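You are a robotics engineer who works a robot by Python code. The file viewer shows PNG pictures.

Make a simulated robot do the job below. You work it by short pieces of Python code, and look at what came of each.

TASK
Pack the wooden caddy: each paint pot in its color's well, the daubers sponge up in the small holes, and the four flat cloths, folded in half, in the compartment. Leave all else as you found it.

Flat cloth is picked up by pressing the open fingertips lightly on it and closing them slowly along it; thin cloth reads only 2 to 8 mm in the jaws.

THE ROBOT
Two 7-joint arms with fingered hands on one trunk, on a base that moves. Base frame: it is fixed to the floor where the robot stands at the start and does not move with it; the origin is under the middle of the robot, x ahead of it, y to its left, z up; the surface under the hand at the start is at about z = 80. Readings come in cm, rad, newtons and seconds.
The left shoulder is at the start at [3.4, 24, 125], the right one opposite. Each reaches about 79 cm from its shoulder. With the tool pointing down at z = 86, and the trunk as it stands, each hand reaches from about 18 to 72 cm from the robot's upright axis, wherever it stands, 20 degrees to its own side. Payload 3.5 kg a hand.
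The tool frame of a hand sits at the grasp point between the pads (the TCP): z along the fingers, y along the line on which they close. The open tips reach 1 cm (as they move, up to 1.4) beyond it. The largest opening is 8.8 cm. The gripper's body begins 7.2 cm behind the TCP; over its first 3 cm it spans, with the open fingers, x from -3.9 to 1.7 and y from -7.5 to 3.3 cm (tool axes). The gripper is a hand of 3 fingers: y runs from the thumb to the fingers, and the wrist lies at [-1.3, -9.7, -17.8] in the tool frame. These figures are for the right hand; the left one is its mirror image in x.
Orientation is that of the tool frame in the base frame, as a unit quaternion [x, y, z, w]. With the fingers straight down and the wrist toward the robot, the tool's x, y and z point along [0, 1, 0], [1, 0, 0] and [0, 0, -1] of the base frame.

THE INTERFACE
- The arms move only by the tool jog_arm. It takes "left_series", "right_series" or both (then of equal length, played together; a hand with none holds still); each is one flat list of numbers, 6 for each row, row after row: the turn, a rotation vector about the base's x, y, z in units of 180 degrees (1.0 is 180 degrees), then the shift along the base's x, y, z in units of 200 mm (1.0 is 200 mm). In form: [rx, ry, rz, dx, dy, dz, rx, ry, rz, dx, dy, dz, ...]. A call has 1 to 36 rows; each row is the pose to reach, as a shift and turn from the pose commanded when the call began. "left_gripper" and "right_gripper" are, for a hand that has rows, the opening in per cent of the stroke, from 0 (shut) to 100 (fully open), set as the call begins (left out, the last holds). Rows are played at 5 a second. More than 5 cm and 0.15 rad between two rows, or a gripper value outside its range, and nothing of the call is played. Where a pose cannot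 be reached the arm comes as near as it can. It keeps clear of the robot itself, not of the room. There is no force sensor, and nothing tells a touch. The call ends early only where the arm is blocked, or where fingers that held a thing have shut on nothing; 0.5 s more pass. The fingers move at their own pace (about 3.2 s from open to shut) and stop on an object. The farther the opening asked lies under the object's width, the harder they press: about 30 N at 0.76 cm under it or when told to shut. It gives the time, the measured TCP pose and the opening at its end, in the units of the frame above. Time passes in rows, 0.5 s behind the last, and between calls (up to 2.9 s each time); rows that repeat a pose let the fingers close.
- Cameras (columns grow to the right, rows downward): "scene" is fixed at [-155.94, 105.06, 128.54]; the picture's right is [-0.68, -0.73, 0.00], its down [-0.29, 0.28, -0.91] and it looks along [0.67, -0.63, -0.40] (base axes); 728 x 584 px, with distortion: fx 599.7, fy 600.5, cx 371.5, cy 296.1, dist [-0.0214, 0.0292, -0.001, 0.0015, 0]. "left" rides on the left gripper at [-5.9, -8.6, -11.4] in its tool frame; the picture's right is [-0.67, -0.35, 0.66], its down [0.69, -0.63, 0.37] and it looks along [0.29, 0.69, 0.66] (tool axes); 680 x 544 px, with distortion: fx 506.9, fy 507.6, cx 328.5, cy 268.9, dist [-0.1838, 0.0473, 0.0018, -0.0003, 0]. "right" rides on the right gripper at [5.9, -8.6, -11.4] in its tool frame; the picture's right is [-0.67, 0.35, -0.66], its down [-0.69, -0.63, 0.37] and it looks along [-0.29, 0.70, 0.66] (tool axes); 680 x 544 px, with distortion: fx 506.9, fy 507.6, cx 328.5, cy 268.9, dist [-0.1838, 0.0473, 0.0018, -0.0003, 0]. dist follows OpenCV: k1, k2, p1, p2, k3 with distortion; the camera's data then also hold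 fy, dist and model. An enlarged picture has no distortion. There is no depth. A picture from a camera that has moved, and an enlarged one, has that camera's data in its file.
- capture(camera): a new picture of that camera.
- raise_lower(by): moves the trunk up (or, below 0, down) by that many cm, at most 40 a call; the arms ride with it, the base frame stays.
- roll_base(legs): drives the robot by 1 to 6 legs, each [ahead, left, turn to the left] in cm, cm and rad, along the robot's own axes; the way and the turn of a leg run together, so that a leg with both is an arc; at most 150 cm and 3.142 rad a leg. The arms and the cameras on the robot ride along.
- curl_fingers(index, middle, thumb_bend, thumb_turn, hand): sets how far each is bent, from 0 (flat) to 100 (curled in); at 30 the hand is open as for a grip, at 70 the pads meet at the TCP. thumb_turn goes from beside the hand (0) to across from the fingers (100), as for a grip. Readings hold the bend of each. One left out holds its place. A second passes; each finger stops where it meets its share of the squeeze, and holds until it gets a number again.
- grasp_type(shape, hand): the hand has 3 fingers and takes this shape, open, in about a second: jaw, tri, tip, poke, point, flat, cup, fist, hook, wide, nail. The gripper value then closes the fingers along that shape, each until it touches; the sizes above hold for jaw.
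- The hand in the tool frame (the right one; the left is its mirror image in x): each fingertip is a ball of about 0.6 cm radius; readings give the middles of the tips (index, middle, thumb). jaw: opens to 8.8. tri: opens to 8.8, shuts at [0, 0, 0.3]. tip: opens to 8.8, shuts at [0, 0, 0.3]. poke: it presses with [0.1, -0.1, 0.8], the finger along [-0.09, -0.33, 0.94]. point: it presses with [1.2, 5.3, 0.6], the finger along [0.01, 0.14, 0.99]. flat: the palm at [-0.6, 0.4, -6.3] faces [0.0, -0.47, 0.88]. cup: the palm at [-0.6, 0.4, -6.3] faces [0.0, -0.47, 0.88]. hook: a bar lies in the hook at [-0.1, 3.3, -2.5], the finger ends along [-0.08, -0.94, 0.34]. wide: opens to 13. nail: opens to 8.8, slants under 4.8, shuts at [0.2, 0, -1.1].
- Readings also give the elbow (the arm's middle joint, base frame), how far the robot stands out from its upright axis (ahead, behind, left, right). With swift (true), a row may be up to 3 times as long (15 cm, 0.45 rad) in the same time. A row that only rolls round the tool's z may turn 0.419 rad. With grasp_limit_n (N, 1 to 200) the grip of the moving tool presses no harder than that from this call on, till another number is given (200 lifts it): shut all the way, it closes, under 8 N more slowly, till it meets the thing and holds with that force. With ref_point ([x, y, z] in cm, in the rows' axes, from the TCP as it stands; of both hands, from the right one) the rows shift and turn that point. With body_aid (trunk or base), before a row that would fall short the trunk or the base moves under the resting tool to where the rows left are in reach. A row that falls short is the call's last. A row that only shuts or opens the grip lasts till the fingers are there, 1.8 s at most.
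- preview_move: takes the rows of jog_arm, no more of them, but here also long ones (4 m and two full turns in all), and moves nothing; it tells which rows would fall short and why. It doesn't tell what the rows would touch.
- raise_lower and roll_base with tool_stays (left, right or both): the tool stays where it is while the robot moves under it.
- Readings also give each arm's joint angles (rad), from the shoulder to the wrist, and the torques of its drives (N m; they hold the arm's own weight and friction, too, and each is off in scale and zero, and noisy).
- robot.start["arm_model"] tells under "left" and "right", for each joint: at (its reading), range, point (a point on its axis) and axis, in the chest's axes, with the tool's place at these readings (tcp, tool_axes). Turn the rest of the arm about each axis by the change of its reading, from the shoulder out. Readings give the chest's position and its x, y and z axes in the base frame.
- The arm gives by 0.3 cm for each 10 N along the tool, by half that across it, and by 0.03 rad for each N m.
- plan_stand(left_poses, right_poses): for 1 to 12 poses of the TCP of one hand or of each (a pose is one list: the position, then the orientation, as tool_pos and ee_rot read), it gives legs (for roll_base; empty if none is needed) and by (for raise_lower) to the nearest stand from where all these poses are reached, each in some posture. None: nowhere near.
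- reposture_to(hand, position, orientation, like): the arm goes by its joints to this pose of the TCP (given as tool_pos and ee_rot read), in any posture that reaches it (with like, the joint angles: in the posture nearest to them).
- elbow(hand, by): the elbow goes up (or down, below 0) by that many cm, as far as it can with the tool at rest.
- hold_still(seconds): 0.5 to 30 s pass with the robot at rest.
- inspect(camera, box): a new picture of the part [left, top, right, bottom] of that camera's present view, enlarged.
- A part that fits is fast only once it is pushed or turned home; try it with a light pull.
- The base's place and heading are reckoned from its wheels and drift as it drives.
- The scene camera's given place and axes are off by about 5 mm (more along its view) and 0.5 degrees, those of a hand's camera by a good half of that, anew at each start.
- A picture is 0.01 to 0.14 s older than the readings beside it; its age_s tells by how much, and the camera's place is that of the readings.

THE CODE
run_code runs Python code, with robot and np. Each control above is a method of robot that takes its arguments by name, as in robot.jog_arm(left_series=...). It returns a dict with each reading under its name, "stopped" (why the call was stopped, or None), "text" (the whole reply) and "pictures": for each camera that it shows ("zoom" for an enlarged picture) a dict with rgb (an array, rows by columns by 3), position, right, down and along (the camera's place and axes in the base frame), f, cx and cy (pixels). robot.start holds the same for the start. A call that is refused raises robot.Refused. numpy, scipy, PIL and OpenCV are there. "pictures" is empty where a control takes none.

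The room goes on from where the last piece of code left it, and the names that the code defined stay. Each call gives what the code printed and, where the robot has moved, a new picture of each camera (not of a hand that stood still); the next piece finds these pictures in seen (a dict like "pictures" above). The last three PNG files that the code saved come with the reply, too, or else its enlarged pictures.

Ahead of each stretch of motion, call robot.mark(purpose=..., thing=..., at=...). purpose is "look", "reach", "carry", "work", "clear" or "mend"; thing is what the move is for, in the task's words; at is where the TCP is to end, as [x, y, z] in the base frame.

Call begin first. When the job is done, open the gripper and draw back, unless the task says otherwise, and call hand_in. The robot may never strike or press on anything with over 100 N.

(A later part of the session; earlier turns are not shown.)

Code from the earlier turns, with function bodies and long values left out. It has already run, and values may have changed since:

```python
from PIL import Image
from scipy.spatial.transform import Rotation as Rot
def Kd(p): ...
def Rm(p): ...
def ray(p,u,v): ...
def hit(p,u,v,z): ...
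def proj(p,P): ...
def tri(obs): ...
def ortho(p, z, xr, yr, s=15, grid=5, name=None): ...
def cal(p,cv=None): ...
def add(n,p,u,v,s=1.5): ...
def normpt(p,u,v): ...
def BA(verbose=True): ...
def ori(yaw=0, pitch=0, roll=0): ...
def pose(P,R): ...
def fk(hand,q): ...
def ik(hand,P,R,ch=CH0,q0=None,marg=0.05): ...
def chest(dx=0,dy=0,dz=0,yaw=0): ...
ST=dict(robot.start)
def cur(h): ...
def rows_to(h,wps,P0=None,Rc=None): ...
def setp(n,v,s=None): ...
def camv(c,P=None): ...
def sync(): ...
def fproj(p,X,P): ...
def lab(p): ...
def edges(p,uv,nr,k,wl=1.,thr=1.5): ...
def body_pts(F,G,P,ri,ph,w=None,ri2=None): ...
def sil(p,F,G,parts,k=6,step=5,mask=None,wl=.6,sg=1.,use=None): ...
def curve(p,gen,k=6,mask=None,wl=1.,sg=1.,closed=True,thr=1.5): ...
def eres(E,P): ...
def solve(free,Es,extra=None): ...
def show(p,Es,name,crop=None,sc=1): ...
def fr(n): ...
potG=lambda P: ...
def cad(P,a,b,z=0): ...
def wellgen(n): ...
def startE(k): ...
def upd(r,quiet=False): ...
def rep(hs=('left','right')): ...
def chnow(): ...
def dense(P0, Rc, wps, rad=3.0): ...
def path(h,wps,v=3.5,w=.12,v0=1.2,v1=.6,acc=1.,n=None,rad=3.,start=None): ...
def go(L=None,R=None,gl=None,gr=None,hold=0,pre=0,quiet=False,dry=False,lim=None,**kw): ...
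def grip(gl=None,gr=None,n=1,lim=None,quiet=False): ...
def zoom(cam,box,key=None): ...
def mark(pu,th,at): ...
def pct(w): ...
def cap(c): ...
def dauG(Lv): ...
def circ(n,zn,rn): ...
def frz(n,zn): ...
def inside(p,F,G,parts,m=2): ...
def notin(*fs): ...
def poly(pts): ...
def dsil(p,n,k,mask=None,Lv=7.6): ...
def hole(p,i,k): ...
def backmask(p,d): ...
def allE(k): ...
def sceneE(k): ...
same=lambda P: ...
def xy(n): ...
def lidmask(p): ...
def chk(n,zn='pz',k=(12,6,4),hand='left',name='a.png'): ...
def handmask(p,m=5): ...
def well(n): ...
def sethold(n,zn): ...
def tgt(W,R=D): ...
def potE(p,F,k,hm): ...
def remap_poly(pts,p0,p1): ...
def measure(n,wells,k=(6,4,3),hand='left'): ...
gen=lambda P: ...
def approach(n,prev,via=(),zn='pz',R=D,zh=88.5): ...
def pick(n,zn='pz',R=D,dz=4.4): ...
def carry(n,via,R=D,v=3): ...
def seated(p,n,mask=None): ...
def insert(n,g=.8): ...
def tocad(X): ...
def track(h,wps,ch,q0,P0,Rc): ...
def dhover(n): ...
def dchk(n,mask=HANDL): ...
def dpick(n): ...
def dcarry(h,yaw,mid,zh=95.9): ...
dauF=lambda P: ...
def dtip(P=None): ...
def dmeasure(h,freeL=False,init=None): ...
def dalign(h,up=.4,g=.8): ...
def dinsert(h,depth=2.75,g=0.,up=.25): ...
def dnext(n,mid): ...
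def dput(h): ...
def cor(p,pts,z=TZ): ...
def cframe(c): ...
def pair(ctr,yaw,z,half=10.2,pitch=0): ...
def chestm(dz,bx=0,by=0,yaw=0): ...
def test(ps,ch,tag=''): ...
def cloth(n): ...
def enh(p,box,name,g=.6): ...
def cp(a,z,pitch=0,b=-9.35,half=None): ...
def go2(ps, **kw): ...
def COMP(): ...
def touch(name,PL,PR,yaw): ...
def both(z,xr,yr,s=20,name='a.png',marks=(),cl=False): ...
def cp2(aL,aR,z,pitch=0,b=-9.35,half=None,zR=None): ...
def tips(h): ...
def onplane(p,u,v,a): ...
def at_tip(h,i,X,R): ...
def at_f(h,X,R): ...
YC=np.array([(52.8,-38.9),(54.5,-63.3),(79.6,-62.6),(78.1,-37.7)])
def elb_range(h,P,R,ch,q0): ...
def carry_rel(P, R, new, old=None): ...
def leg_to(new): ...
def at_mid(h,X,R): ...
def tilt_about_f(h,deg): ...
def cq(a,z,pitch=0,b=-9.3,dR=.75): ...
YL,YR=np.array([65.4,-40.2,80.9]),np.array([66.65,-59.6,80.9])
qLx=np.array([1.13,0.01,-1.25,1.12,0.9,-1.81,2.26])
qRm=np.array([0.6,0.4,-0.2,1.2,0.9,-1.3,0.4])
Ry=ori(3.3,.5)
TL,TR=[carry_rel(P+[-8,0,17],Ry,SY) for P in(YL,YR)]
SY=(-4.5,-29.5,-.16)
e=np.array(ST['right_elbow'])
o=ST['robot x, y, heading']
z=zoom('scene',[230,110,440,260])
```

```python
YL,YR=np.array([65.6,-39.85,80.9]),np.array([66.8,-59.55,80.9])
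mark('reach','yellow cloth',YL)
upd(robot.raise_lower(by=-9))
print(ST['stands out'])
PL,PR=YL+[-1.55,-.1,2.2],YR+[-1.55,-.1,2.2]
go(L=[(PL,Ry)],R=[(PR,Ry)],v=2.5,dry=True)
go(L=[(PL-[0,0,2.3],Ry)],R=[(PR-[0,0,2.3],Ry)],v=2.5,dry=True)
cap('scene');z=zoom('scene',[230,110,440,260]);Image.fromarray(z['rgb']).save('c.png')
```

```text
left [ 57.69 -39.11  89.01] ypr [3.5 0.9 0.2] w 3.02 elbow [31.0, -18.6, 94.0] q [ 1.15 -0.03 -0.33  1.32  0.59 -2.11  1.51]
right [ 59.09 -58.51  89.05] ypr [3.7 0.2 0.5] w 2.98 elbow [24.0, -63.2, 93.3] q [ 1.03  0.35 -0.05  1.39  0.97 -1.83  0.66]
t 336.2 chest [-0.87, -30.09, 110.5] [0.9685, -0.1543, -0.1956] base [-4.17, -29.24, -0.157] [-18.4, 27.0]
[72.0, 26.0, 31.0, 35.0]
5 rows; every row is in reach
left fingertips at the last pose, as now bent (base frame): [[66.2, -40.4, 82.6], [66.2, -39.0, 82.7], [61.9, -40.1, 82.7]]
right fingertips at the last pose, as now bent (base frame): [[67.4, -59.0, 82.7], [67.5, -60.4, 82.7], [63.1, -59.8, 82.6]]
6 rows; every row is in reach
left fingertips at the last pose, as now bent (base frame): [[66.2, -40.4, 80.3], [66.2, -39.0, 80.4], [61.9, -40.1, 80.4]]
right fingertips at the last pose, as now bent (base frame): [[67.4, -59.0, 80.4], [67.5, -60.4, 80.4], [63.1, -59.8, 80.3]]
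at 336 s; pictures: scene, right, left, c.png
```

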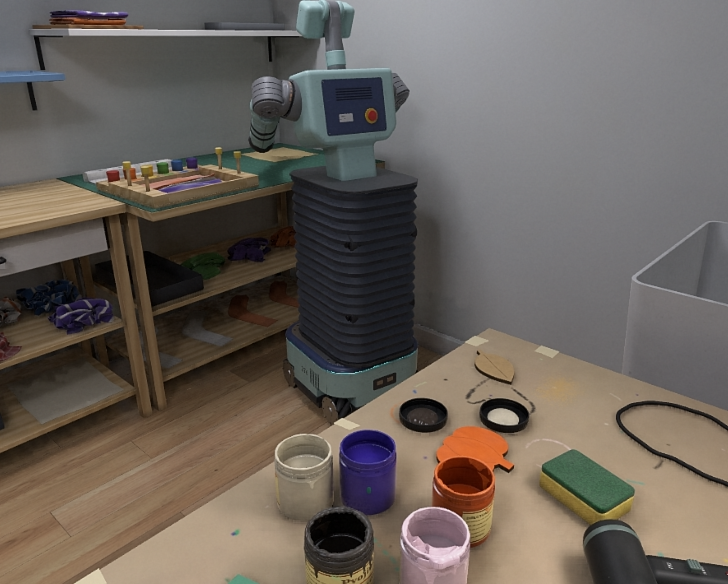

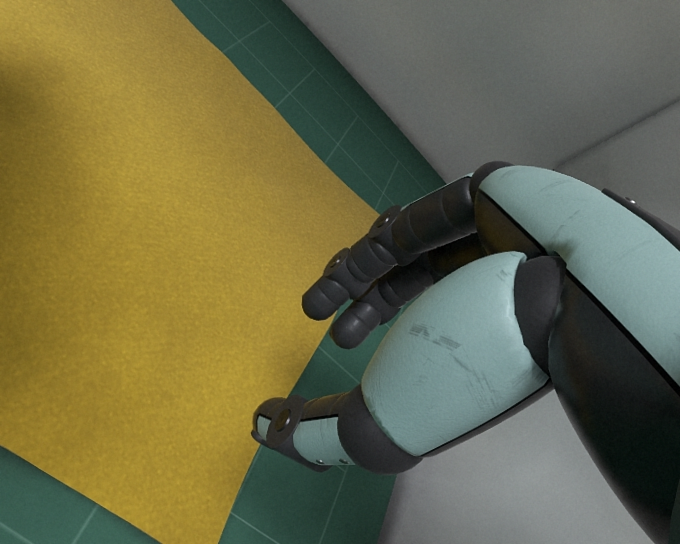

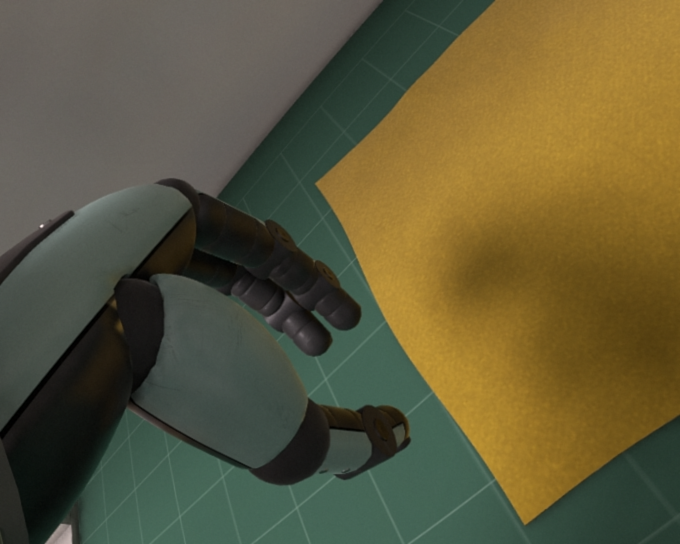

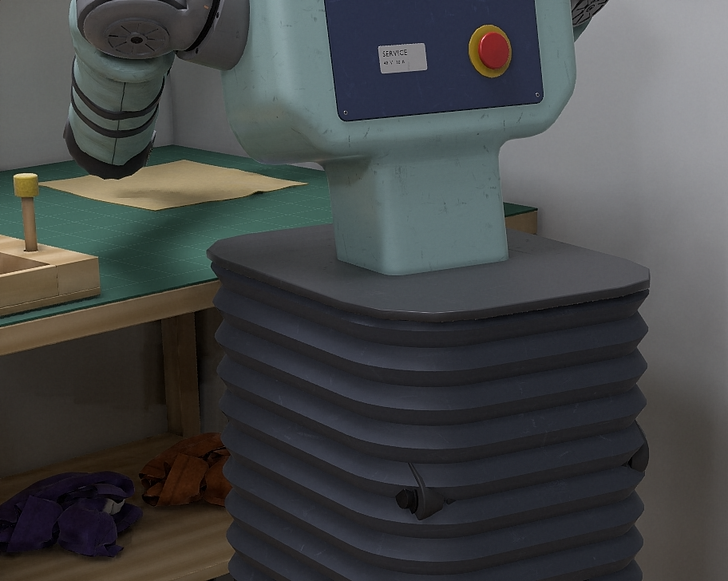

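```python
mark('reach','yellow cloth',YL)
for h in('left','right'):
    upd(robot.curl_fingers(index=40,middle=40,thumb_bend=69,hand=h),True);print(ST[h+'_fingertips'])
PL,PR=at_mid('left',YL-[0,0,.08],Ry),at_mid('right',YR-[0,0,.08],Ry);print(PL,PR)
r=go(L=[(PL+[-1,0,3],Ry,2.),(PL,Ry)],R=[(PR+[-1,0,3],Ry,2.),(PR,Ry)],v=2.2,v1=.2,acc=.4)
for h in('left','right'): print(np.round(tips(h),2))
cap('left');cap('right')
both(80.1,(55,85),(-68,-32),s=18,name='b.png',marks=[YC,YL[:2],YR[:2]])
```

```text
[[-0.49, 3.81, 0.3], [0.8, 3.92, 0.24], [-0.1, -0.73, 0.31]]
[[0.46, 3.94, 0.21], [-0.84, 3.85, 0.38], [0.13, -0.85, 0.26]]
[ 64.03515879 -39.94022818  80.80632116] [ 65.28008246 -59.63763789  80.80671385]
left [ 63.97 -39.98  81.08] ypr [ 3.6  0.9 -0.3] w 3.17 elbow [33.3, -18.9, 98.1] q [ 1.31  0.04 -0.52  0.78  0.53 -1.51  1.4 ]
right [ 65.21 -59.61  81.12] ypr [ 3.2  0.6 -0.2] w 3.25 elbow [26.6, -61.5, 96.6] q [ 1.16  0.33 -0.14  0.83  0.79 -1.29  0.35]
t 340.4 chest [-1.05, -30.03, 110.55] [0.9689, -0.1545, -0.1935] base [-4.18, -29.24, -0.157] [-18.4, 27.0]
[[ 67.81 -40.23  80.84]
 [ 67.84 -38.94  80.9 ]
 [ 63.25 -40.13  80.76]]
[[ 69.12 -58.93  80.95]
 [ 69.11 -60.23  80.79]
 [ 64.31 -59.64  80.74]]
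at 340 s; pictures: scene, right, left, b.png
```

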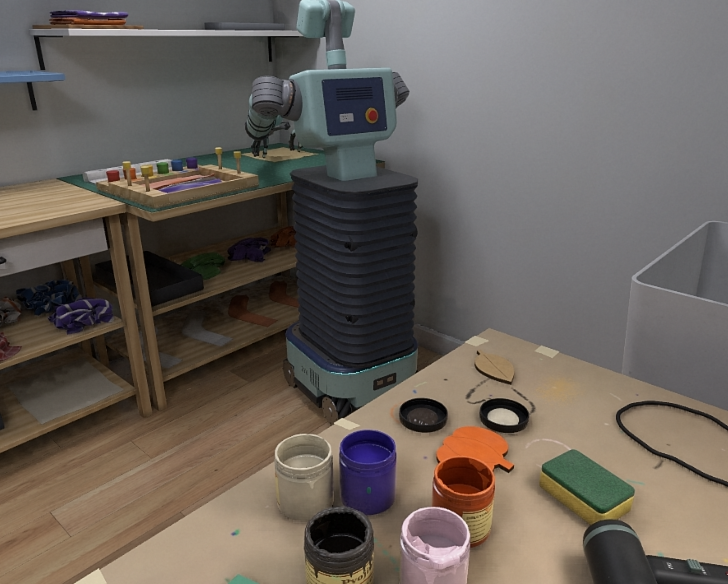

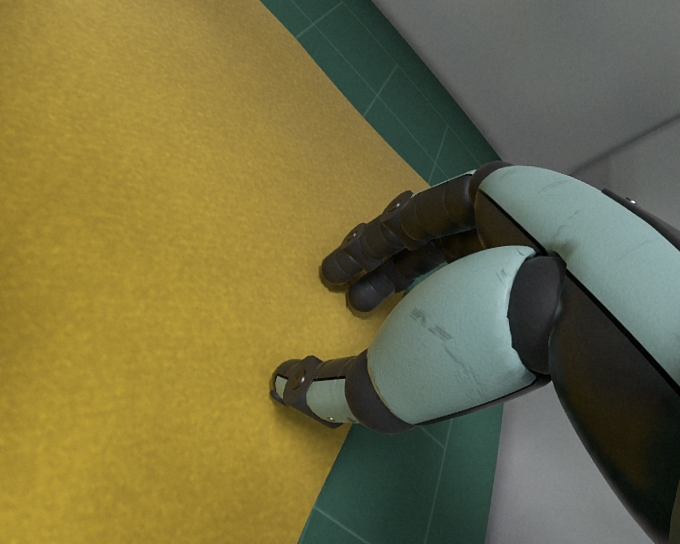

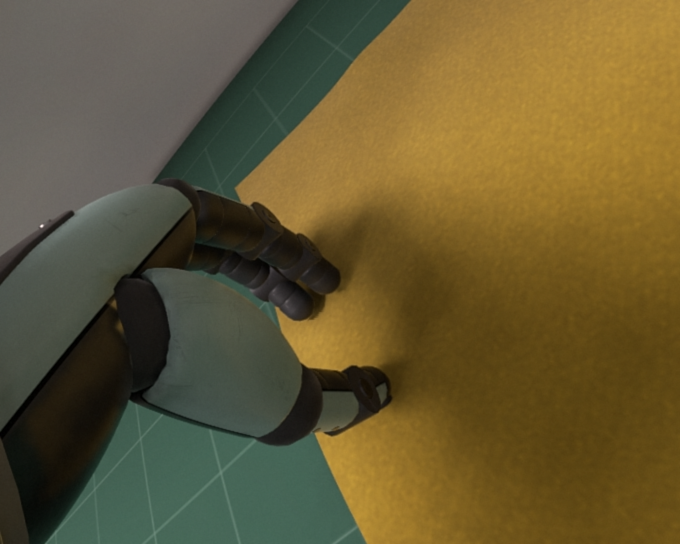

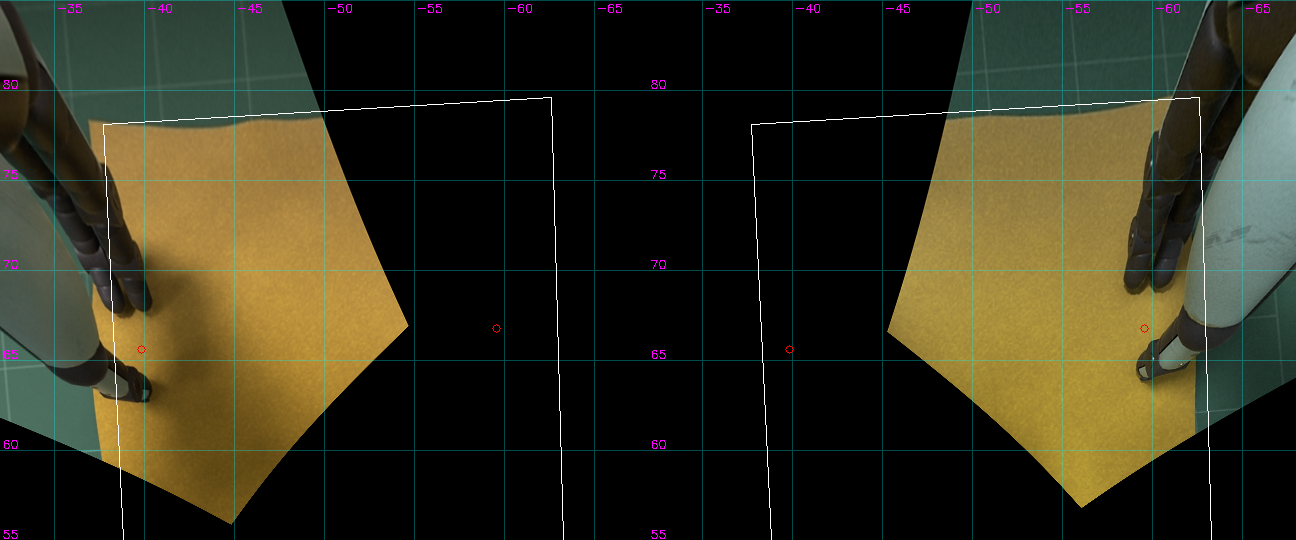

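```python
mark('work','yellow cloth',PL)
for h in('left','right'):
    upd(robot.curl_fingers(index=62,middle=62,hand=h),True);print(h,cur(h)[0],ST[h+'_fingertips'],np.round(tips(h),2))
cap('left');cap('right')
both(80.1,(55,85),(-68,-32),s=18,name='b.png',marks=[YC,YL[:2],YR[:2]])
```

```text
left [ 64.17 -39.94  81.21] [[-0.5, 1.46, 0.33], [1.07, 2.21, 0.51], [-0.1, -0.73, 0.31]] [[ 65.66 -40.35  80.91]
 [ 66.32 -38.74  80.74]
 [ 63.45 -40.08  80.89]]
right [ 65.41 -59.54  81.13] [[0.47, 1.48, 0.28], [-0.92, 1.86, 0.39], [0.02, -0.9, 0.37]] [[ 66.86 -58.98  80.87]
 [ 67.33 -60.35  80.76]
 [ 64.52 -59.57  80.75]]
at 342 s; pictures: scene, right, left, b.png
```

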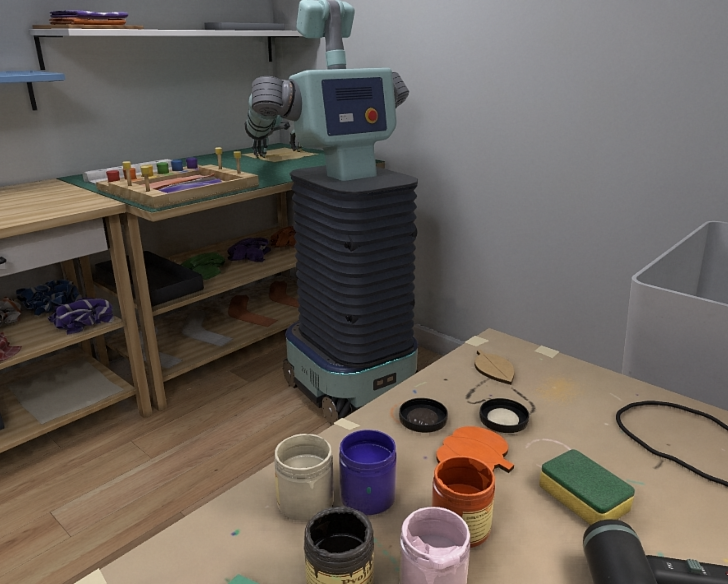

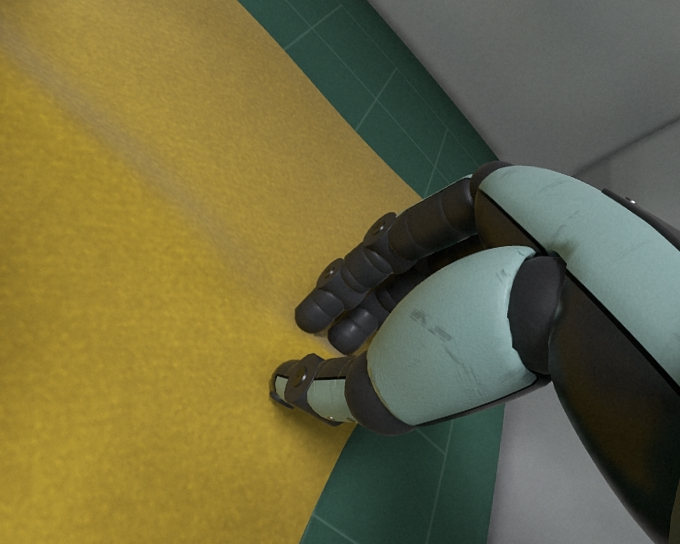

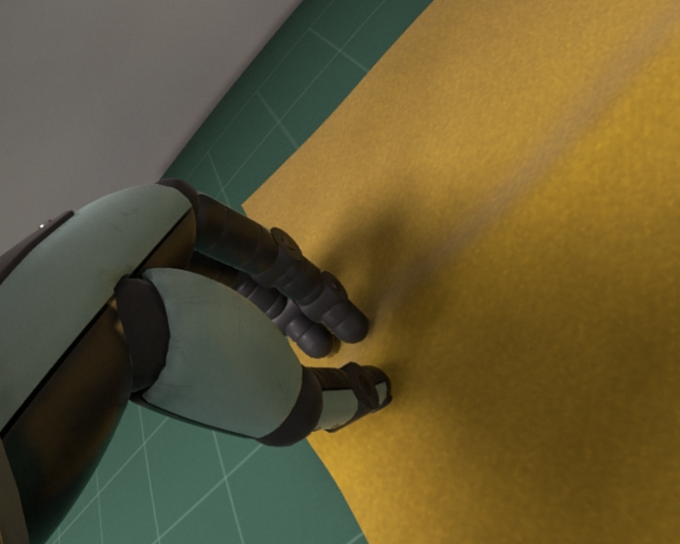

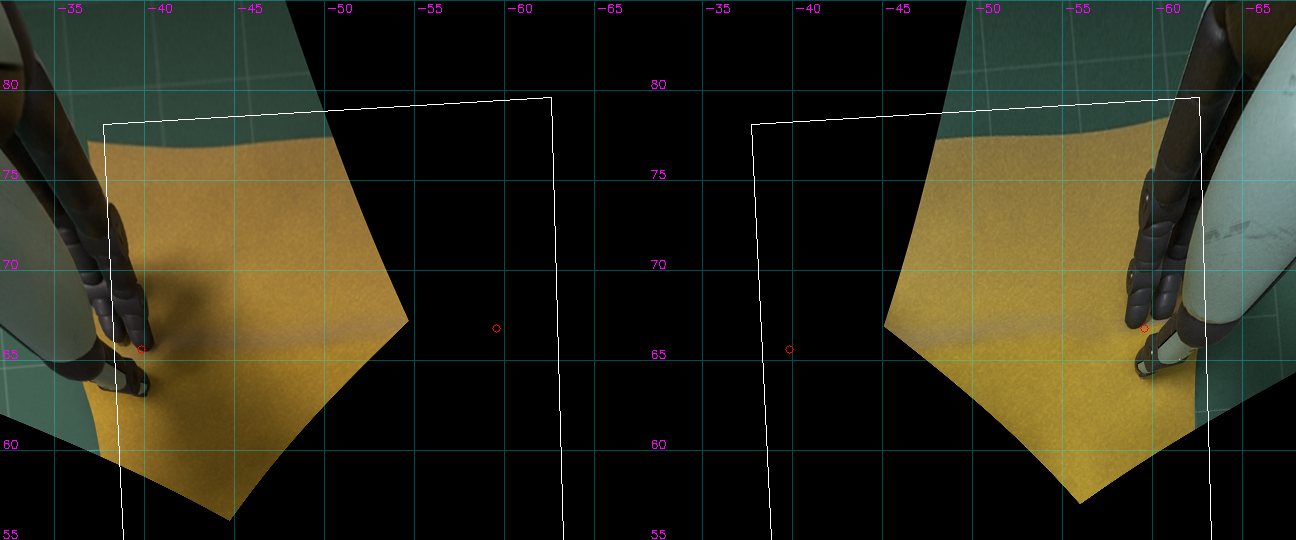

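```python
enh('left',[260,270,460,470],'a.png');enh('right',[220,260,420,460],'b.png')
print(ST['left_bend'],ST['right_bend'])
```

```text
[62.0, 55.0, 69.0, 100.0] [62.0, 58.0, 69.0, 100.0]
at 342 s; pictures: a.png, b.png
```

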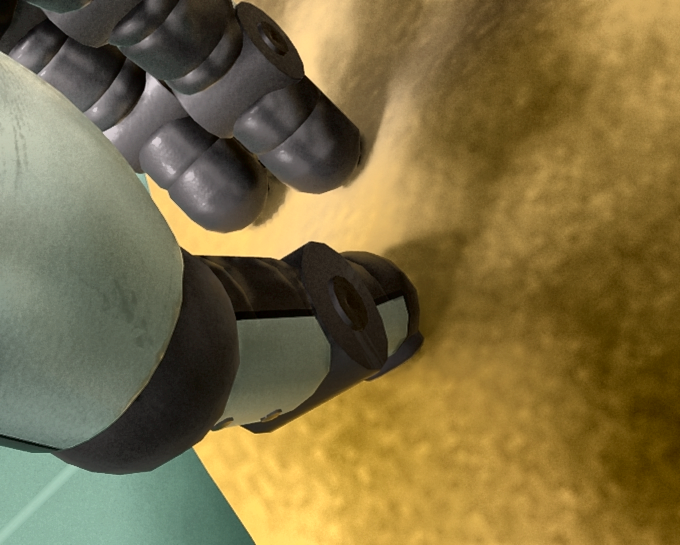

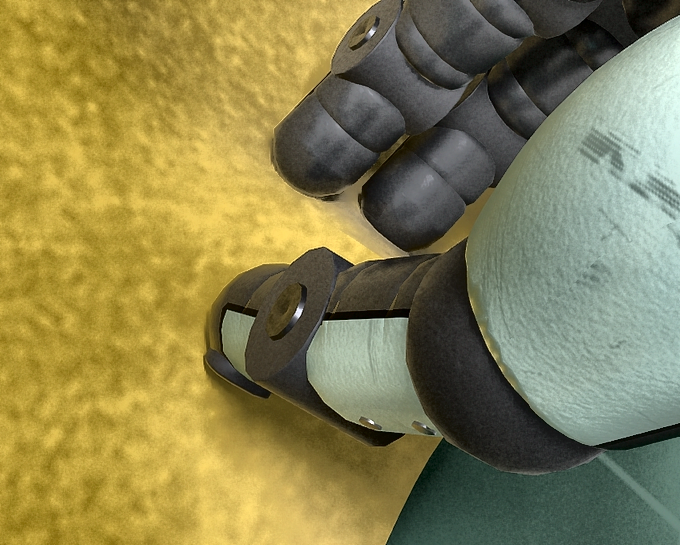

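```python
mark('mend','yellow cloth',PL)
upd(robot.curl_fingers(index=53,middle=55,hand='left'),True)
upd(robot.curl_fingers(index=54,middle=57,hand='right'),True)
for h in('left','right'): print(h,cur(h)[0],ST[h+'_bend'],np.round(tips(h),2))
cap('left');cap('right')
both(80.1,(55,85),(-68,-32),s=18,name='b.png',marks=[YC,YL[:2],YR[:2]])
```

```text
left [ 64.06 -39.93  81.08] [53.0, 55.0, 69.0, 100.0] [[ 66.49 -40.28  80.79]
 [ 66.37 -38.76  80.68]
 [ 63.43 -40.05  80.88]]
right [ 65.3  -59.59  81.08] [54.0, 56.0, 69.0, 100.0] [[ 67.65 -59.    80.74]
 [ 67.37 -60.33  80.86]
 [ 64.53 -59.53  80.78]]
at 344 s; pictures: scene, right, left, b.png
```

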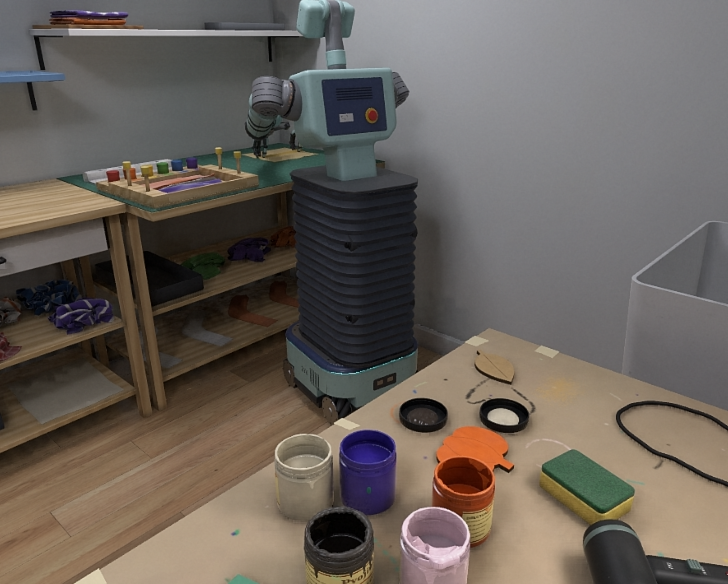

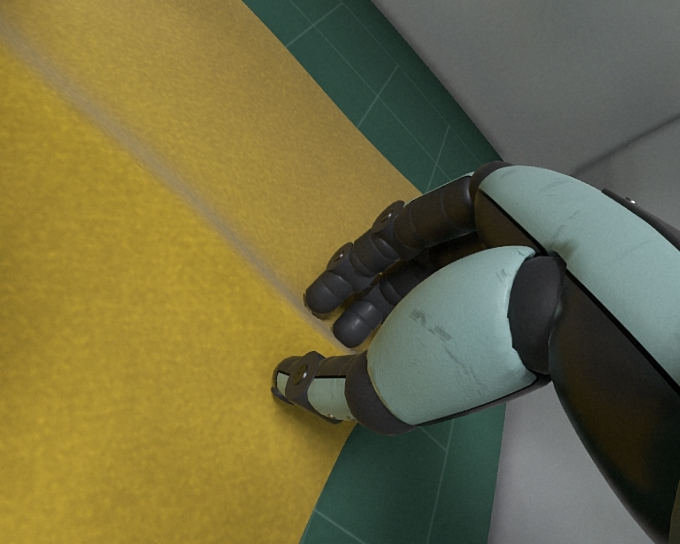

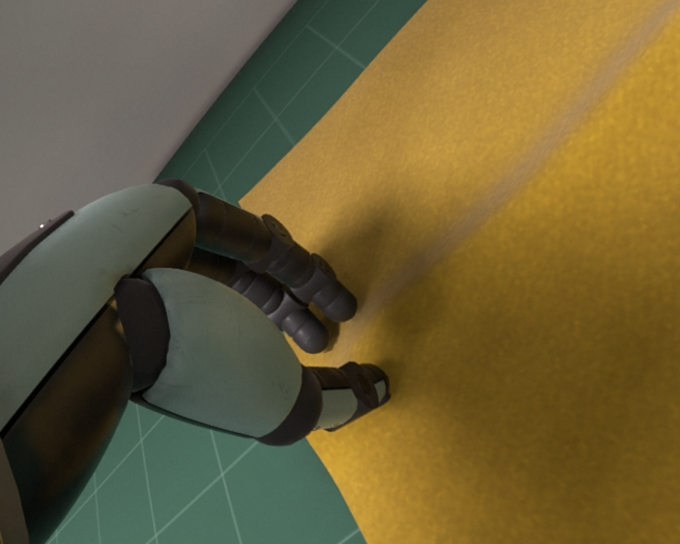

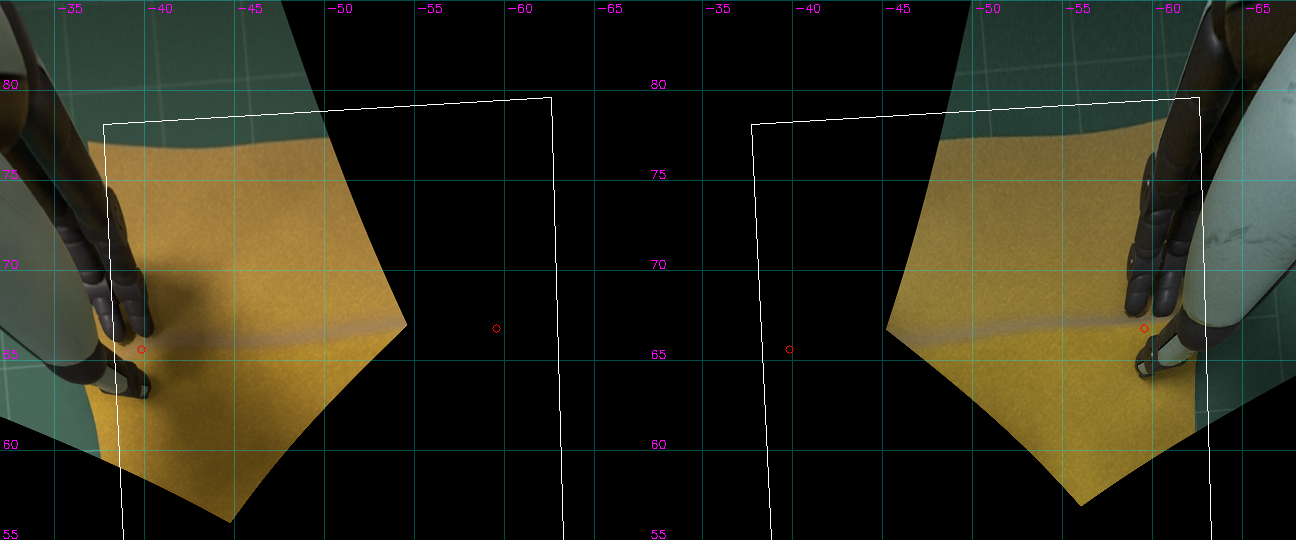

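```python
def tilt2(h,deg,dz,yaw=3.3):
    P,R=cur(h);X=np.mean(tips(h)[:2],0);ax=Rot.from_euler('z',yaw,degrees=True).apply([0,-1,0]);dR=Rot.from_rotvec(ax*np.radians(deg));return (X+dR.apply(P-X)+[0,0,dz],dR*R)
go(L=[tilt2('left',1.5,.14)],R=[tilt2('right',0.01,.10)],v=1,quiet=True)
for h in('left','right'): print(h,cur(h)[0],np.round(tips(h),2))
for h in('left','right'):
    upd(robot.curl_fingers(index=63,middle=63,hand=h),True);print(h,cur(h)[0],ST[h+'_bend'],np.round(tips(h),2))
cap('left');cap('right')
both(80.1,(55,85),(-68,-32),s=18,name='b.png',marks=[YC,YL[:2],YR[:2]])
zl=zoom('left',[260,260,460,460]);zr=zoom('right',[210,260,410,460])
Image.fromarray(np.hstack([zl['rgb'],zr['rgb']])).save('a.png')
```

```text
left [ 64.05 -39.95  81.09] [[ 66.49 -40.31  80.86]
 [ 66.37 -38.78  80.73]
 [ 63.42 -40.07  80.88]]
right [ 65.34 -59.6   81.1 ] [[ 67.69 -59.    80.76]
 [ 67.41 -60.34  80.87]
 [ 64.57 -59.54  80.8 ]]
left [ 64.08 -39.97  81.16] [61.0, 59.0, 69.0, 100.0] [[ 65.61 -40.31  80.7 ]
 [ 65.71 -38.86  80.88]
 [ 63.23 -40.12  80.8 ]]
right [ 65.35 -59.61  81.1 ] [63.0, 63.0, 69.0, 100.0] [[ 66.7  -59.05  80.72]
 [ 66.87 -60.43  80.74]
 [ 64.58 -59.55  80.8 ]]
at 346 s; pictures: scene, right, left, b.png, a.png
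```

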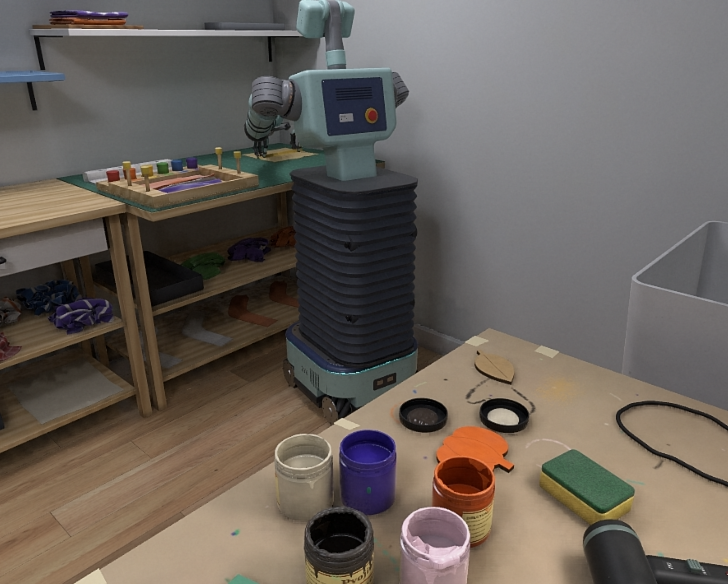

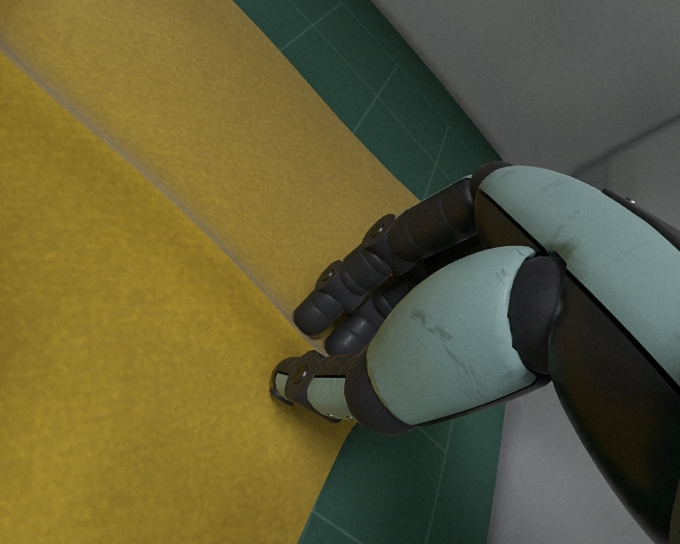

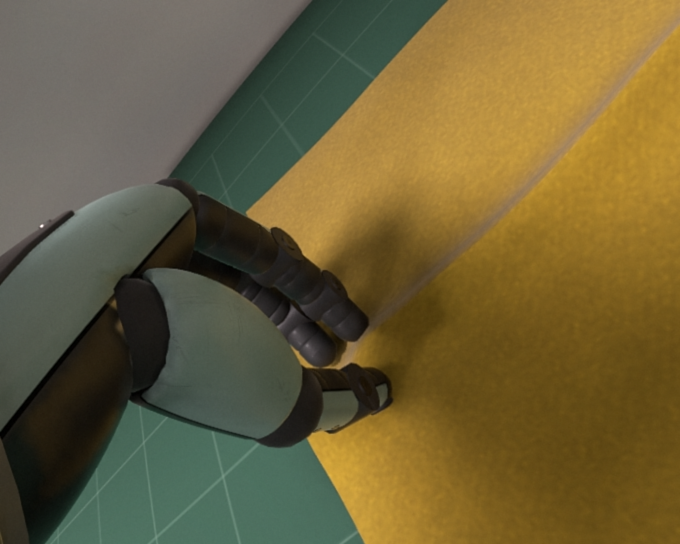

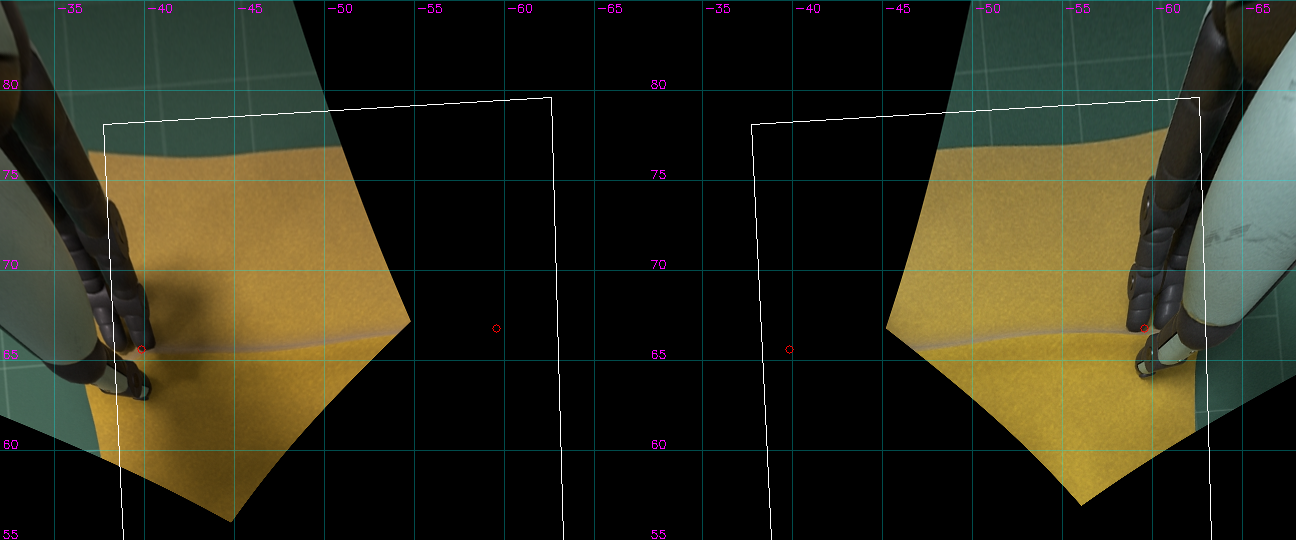

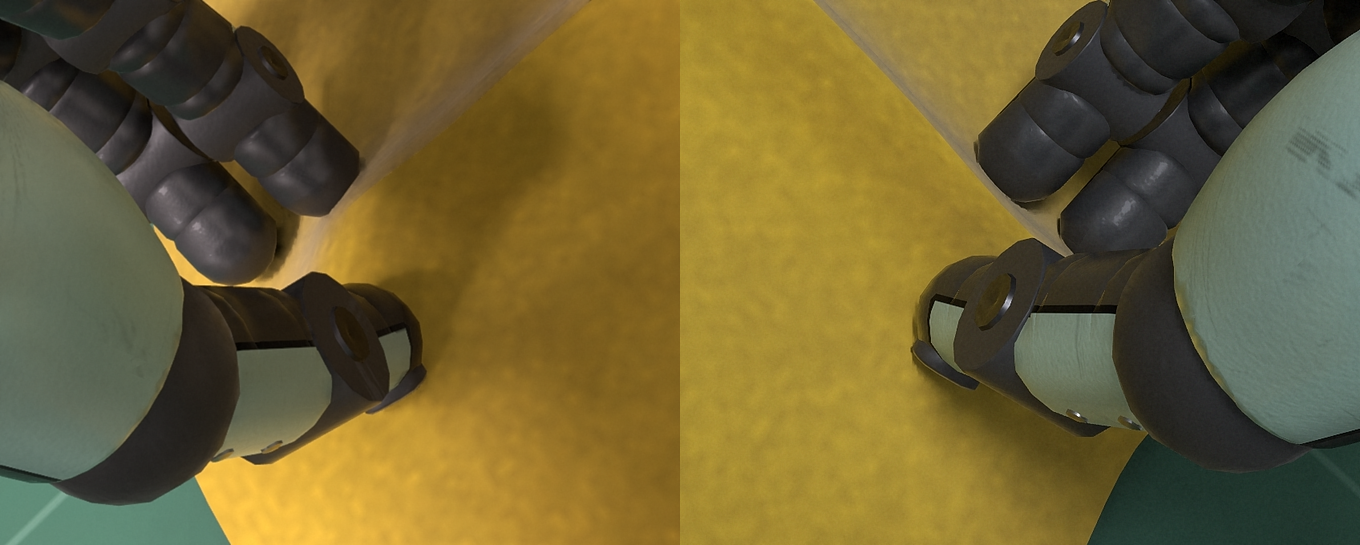

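```python
mark('work','yellow cloth',PL)
for h in('left','right'):
    upd(robot.curl_fingers(index=71,middle=71,hand=h),True);print(h,cur(h)[0],ST[h+'_gripper_width'],ST[h+'_bend'],ST[h+'_fingertips'])
cap('left');cap('right')
both(80.1,(55,85),(-68,-32),s=18,name='b.png',marks=[YC,YL[:2],YR[:2]])
zl=zoom('left',[260,260,460,460]);zr=zoom('right',[210,260,410,460])
Image.fromarray(np.hstack([zl['rgb'],zr['rgb']])).save('a.png')
```

```text
left [ 64.07 -40.    81.16] 0.28 [67.0, 71.0, 69.0, 100.0] [[-0.52, 0.83, 0.42], [0.92, 0.4, 0.16], [-0.11, -0.97, 0.25]]
right [ 65.36 -59.6   81.1 ] 0.0 [71.0, 70.0, 69.0, 100.0] [[0.46, 0.54, 0.21], [-0.94, 0.48, 0.28], [0.1, -0.77, 0.29]]
at 348 s; pictures: scene, right, left, b.png, a.png
```

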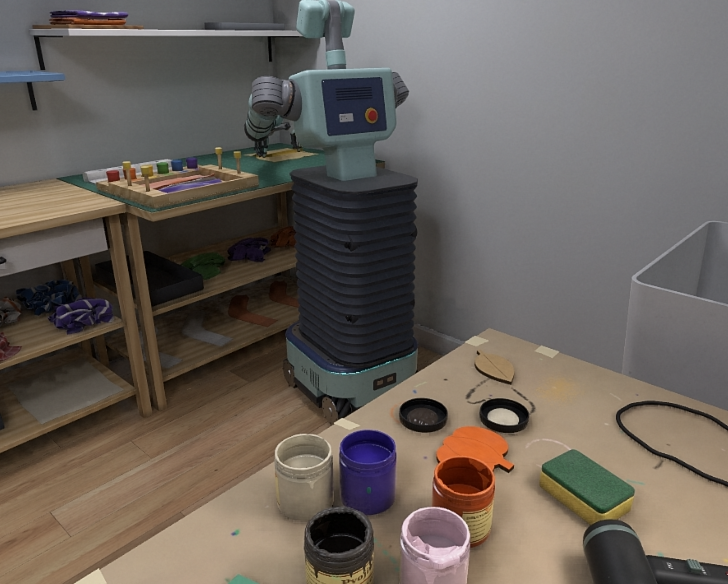

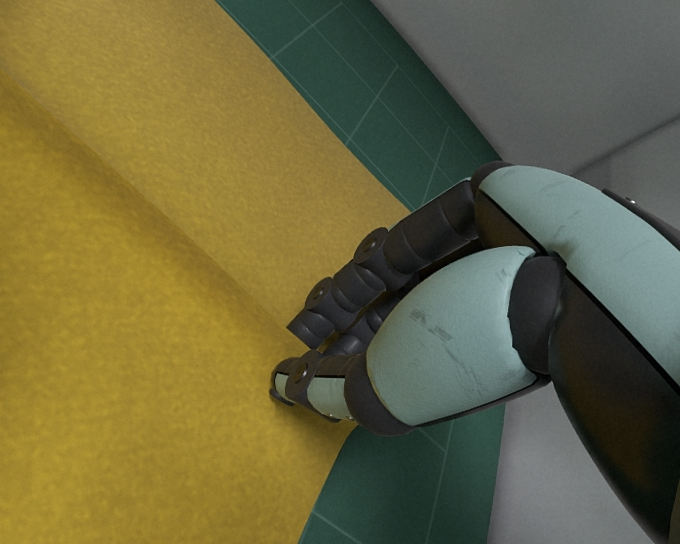

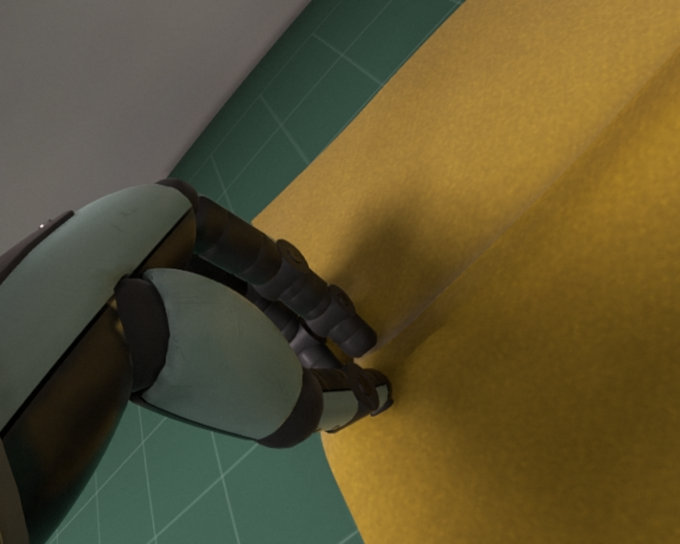

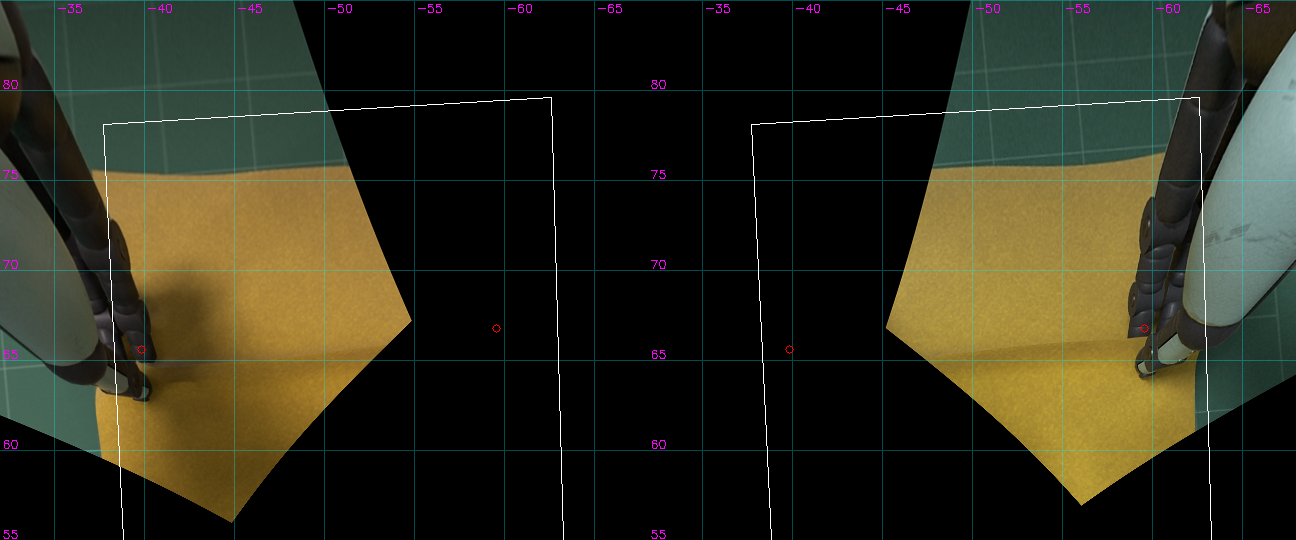

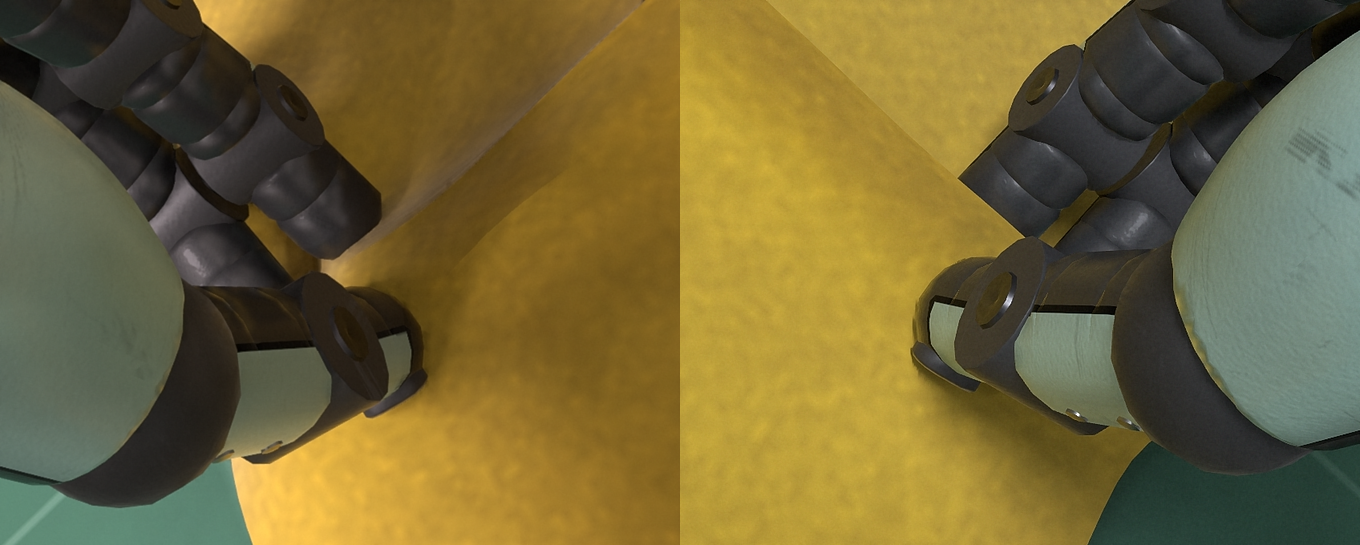

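```python
for h in('left','right'):
    upd(robot.curl_fingers(thumb_bend=76,hand=h),True);print(h,cur(h)[0],ST[h+'_gripper_width'],ST[h+'_bend'],ST[h+'_fingertips'])
cap('left');cap('right')
zl=zoom('left',[280,280,440,440]);zr=zoom('right',[230,280,390,440])
Image.fromarray(np.hstack([zl['rgb'],zr['rgb']])).save('a.png')
```

```text
left [ 64.03 -40.02  81.18] 0.04 [66.0, 71.0, 71.0, 100.0] [[-0.45, 0.94, 0.36], [0.88, 0.47, 0.24], [-0.09, -0.44, 0.21]]
right [ 65.3  -59.63  81.04] 0.0 [70.0, 70.0, 69.0, 100.0] [[0.63, 0.55, 0.32], [-0.94, 0.48, 0.28], [0.12, -0.62, 0.14]]
at 350 s; pictures: scene, a.png
```

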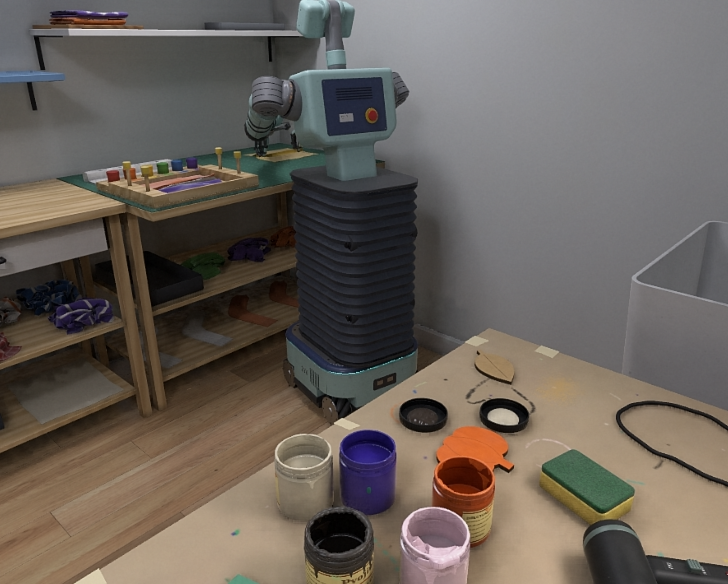

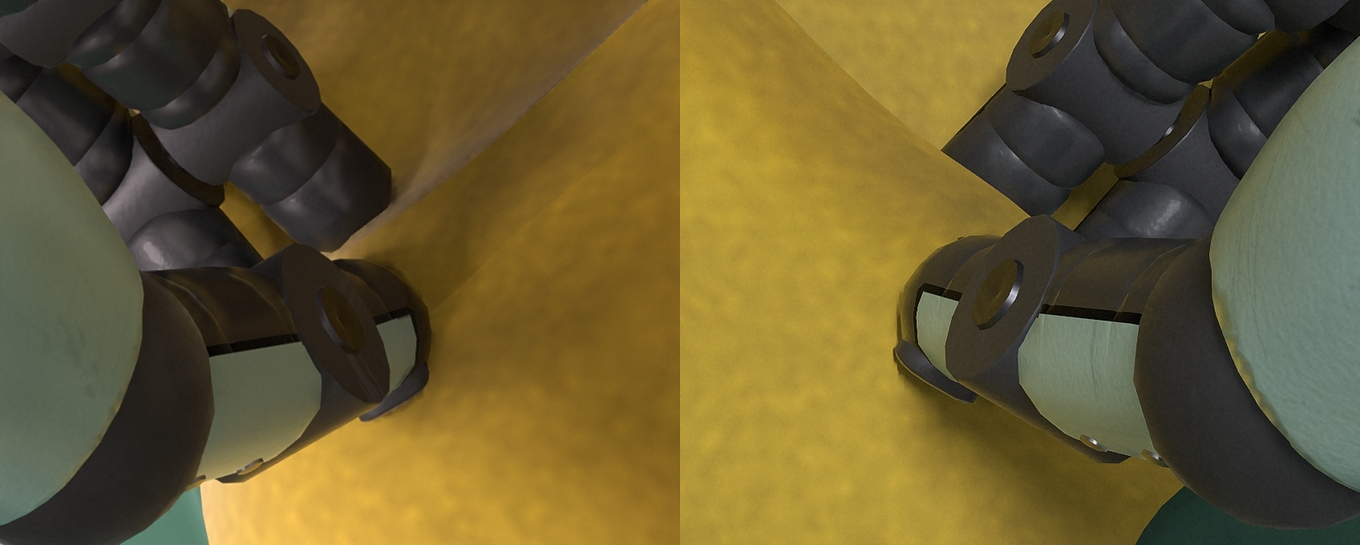

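```python
(PL,RL),(PR,RR)=cur('left'),cur('right')
mark('carry','yellow cloth',cp(-20.8,84,-35)[0][0])
r=go(L=[(PL+[0,0,4],RL)],R=[(PR+[0,0,4],RR)],v=1.3,v0=.3,v1=.6,acc=.4)
cap('left');cap('right')
zl=zoom('left',[260,240,500,480]);zr=zoom('right',[180,240,420,480])
Image.fromarray(np.hstack([zl['rgb'],zr['rgb']])).save('a.png')
```

```text
left [ 63.99 -40.01  84.97] ypr [ 3.5  1.9 -0.5] w 0.0 elbow [33.7, -18.5, 98.3] q [ 1.31  0.05 -0.46  0.9   0.56 -1.66  1.42]
right [ 65.27 -59.66  84.94] ypr [3.2 0.3 0.3] w 0.0 elbow [26.9, -61.9, 97.4] q [ 1.19  0.34 -0.11  0.92  0.84 -1.43  0.41]
t 351.3 chest [-0.8, -30.08, 110.52] [0.9684, -0.1543, -0.196] base [-4.18, -29.24, -0.157] [-18.4, 27.0]
at 351 s; pictures: scene, right, left, a.png
```

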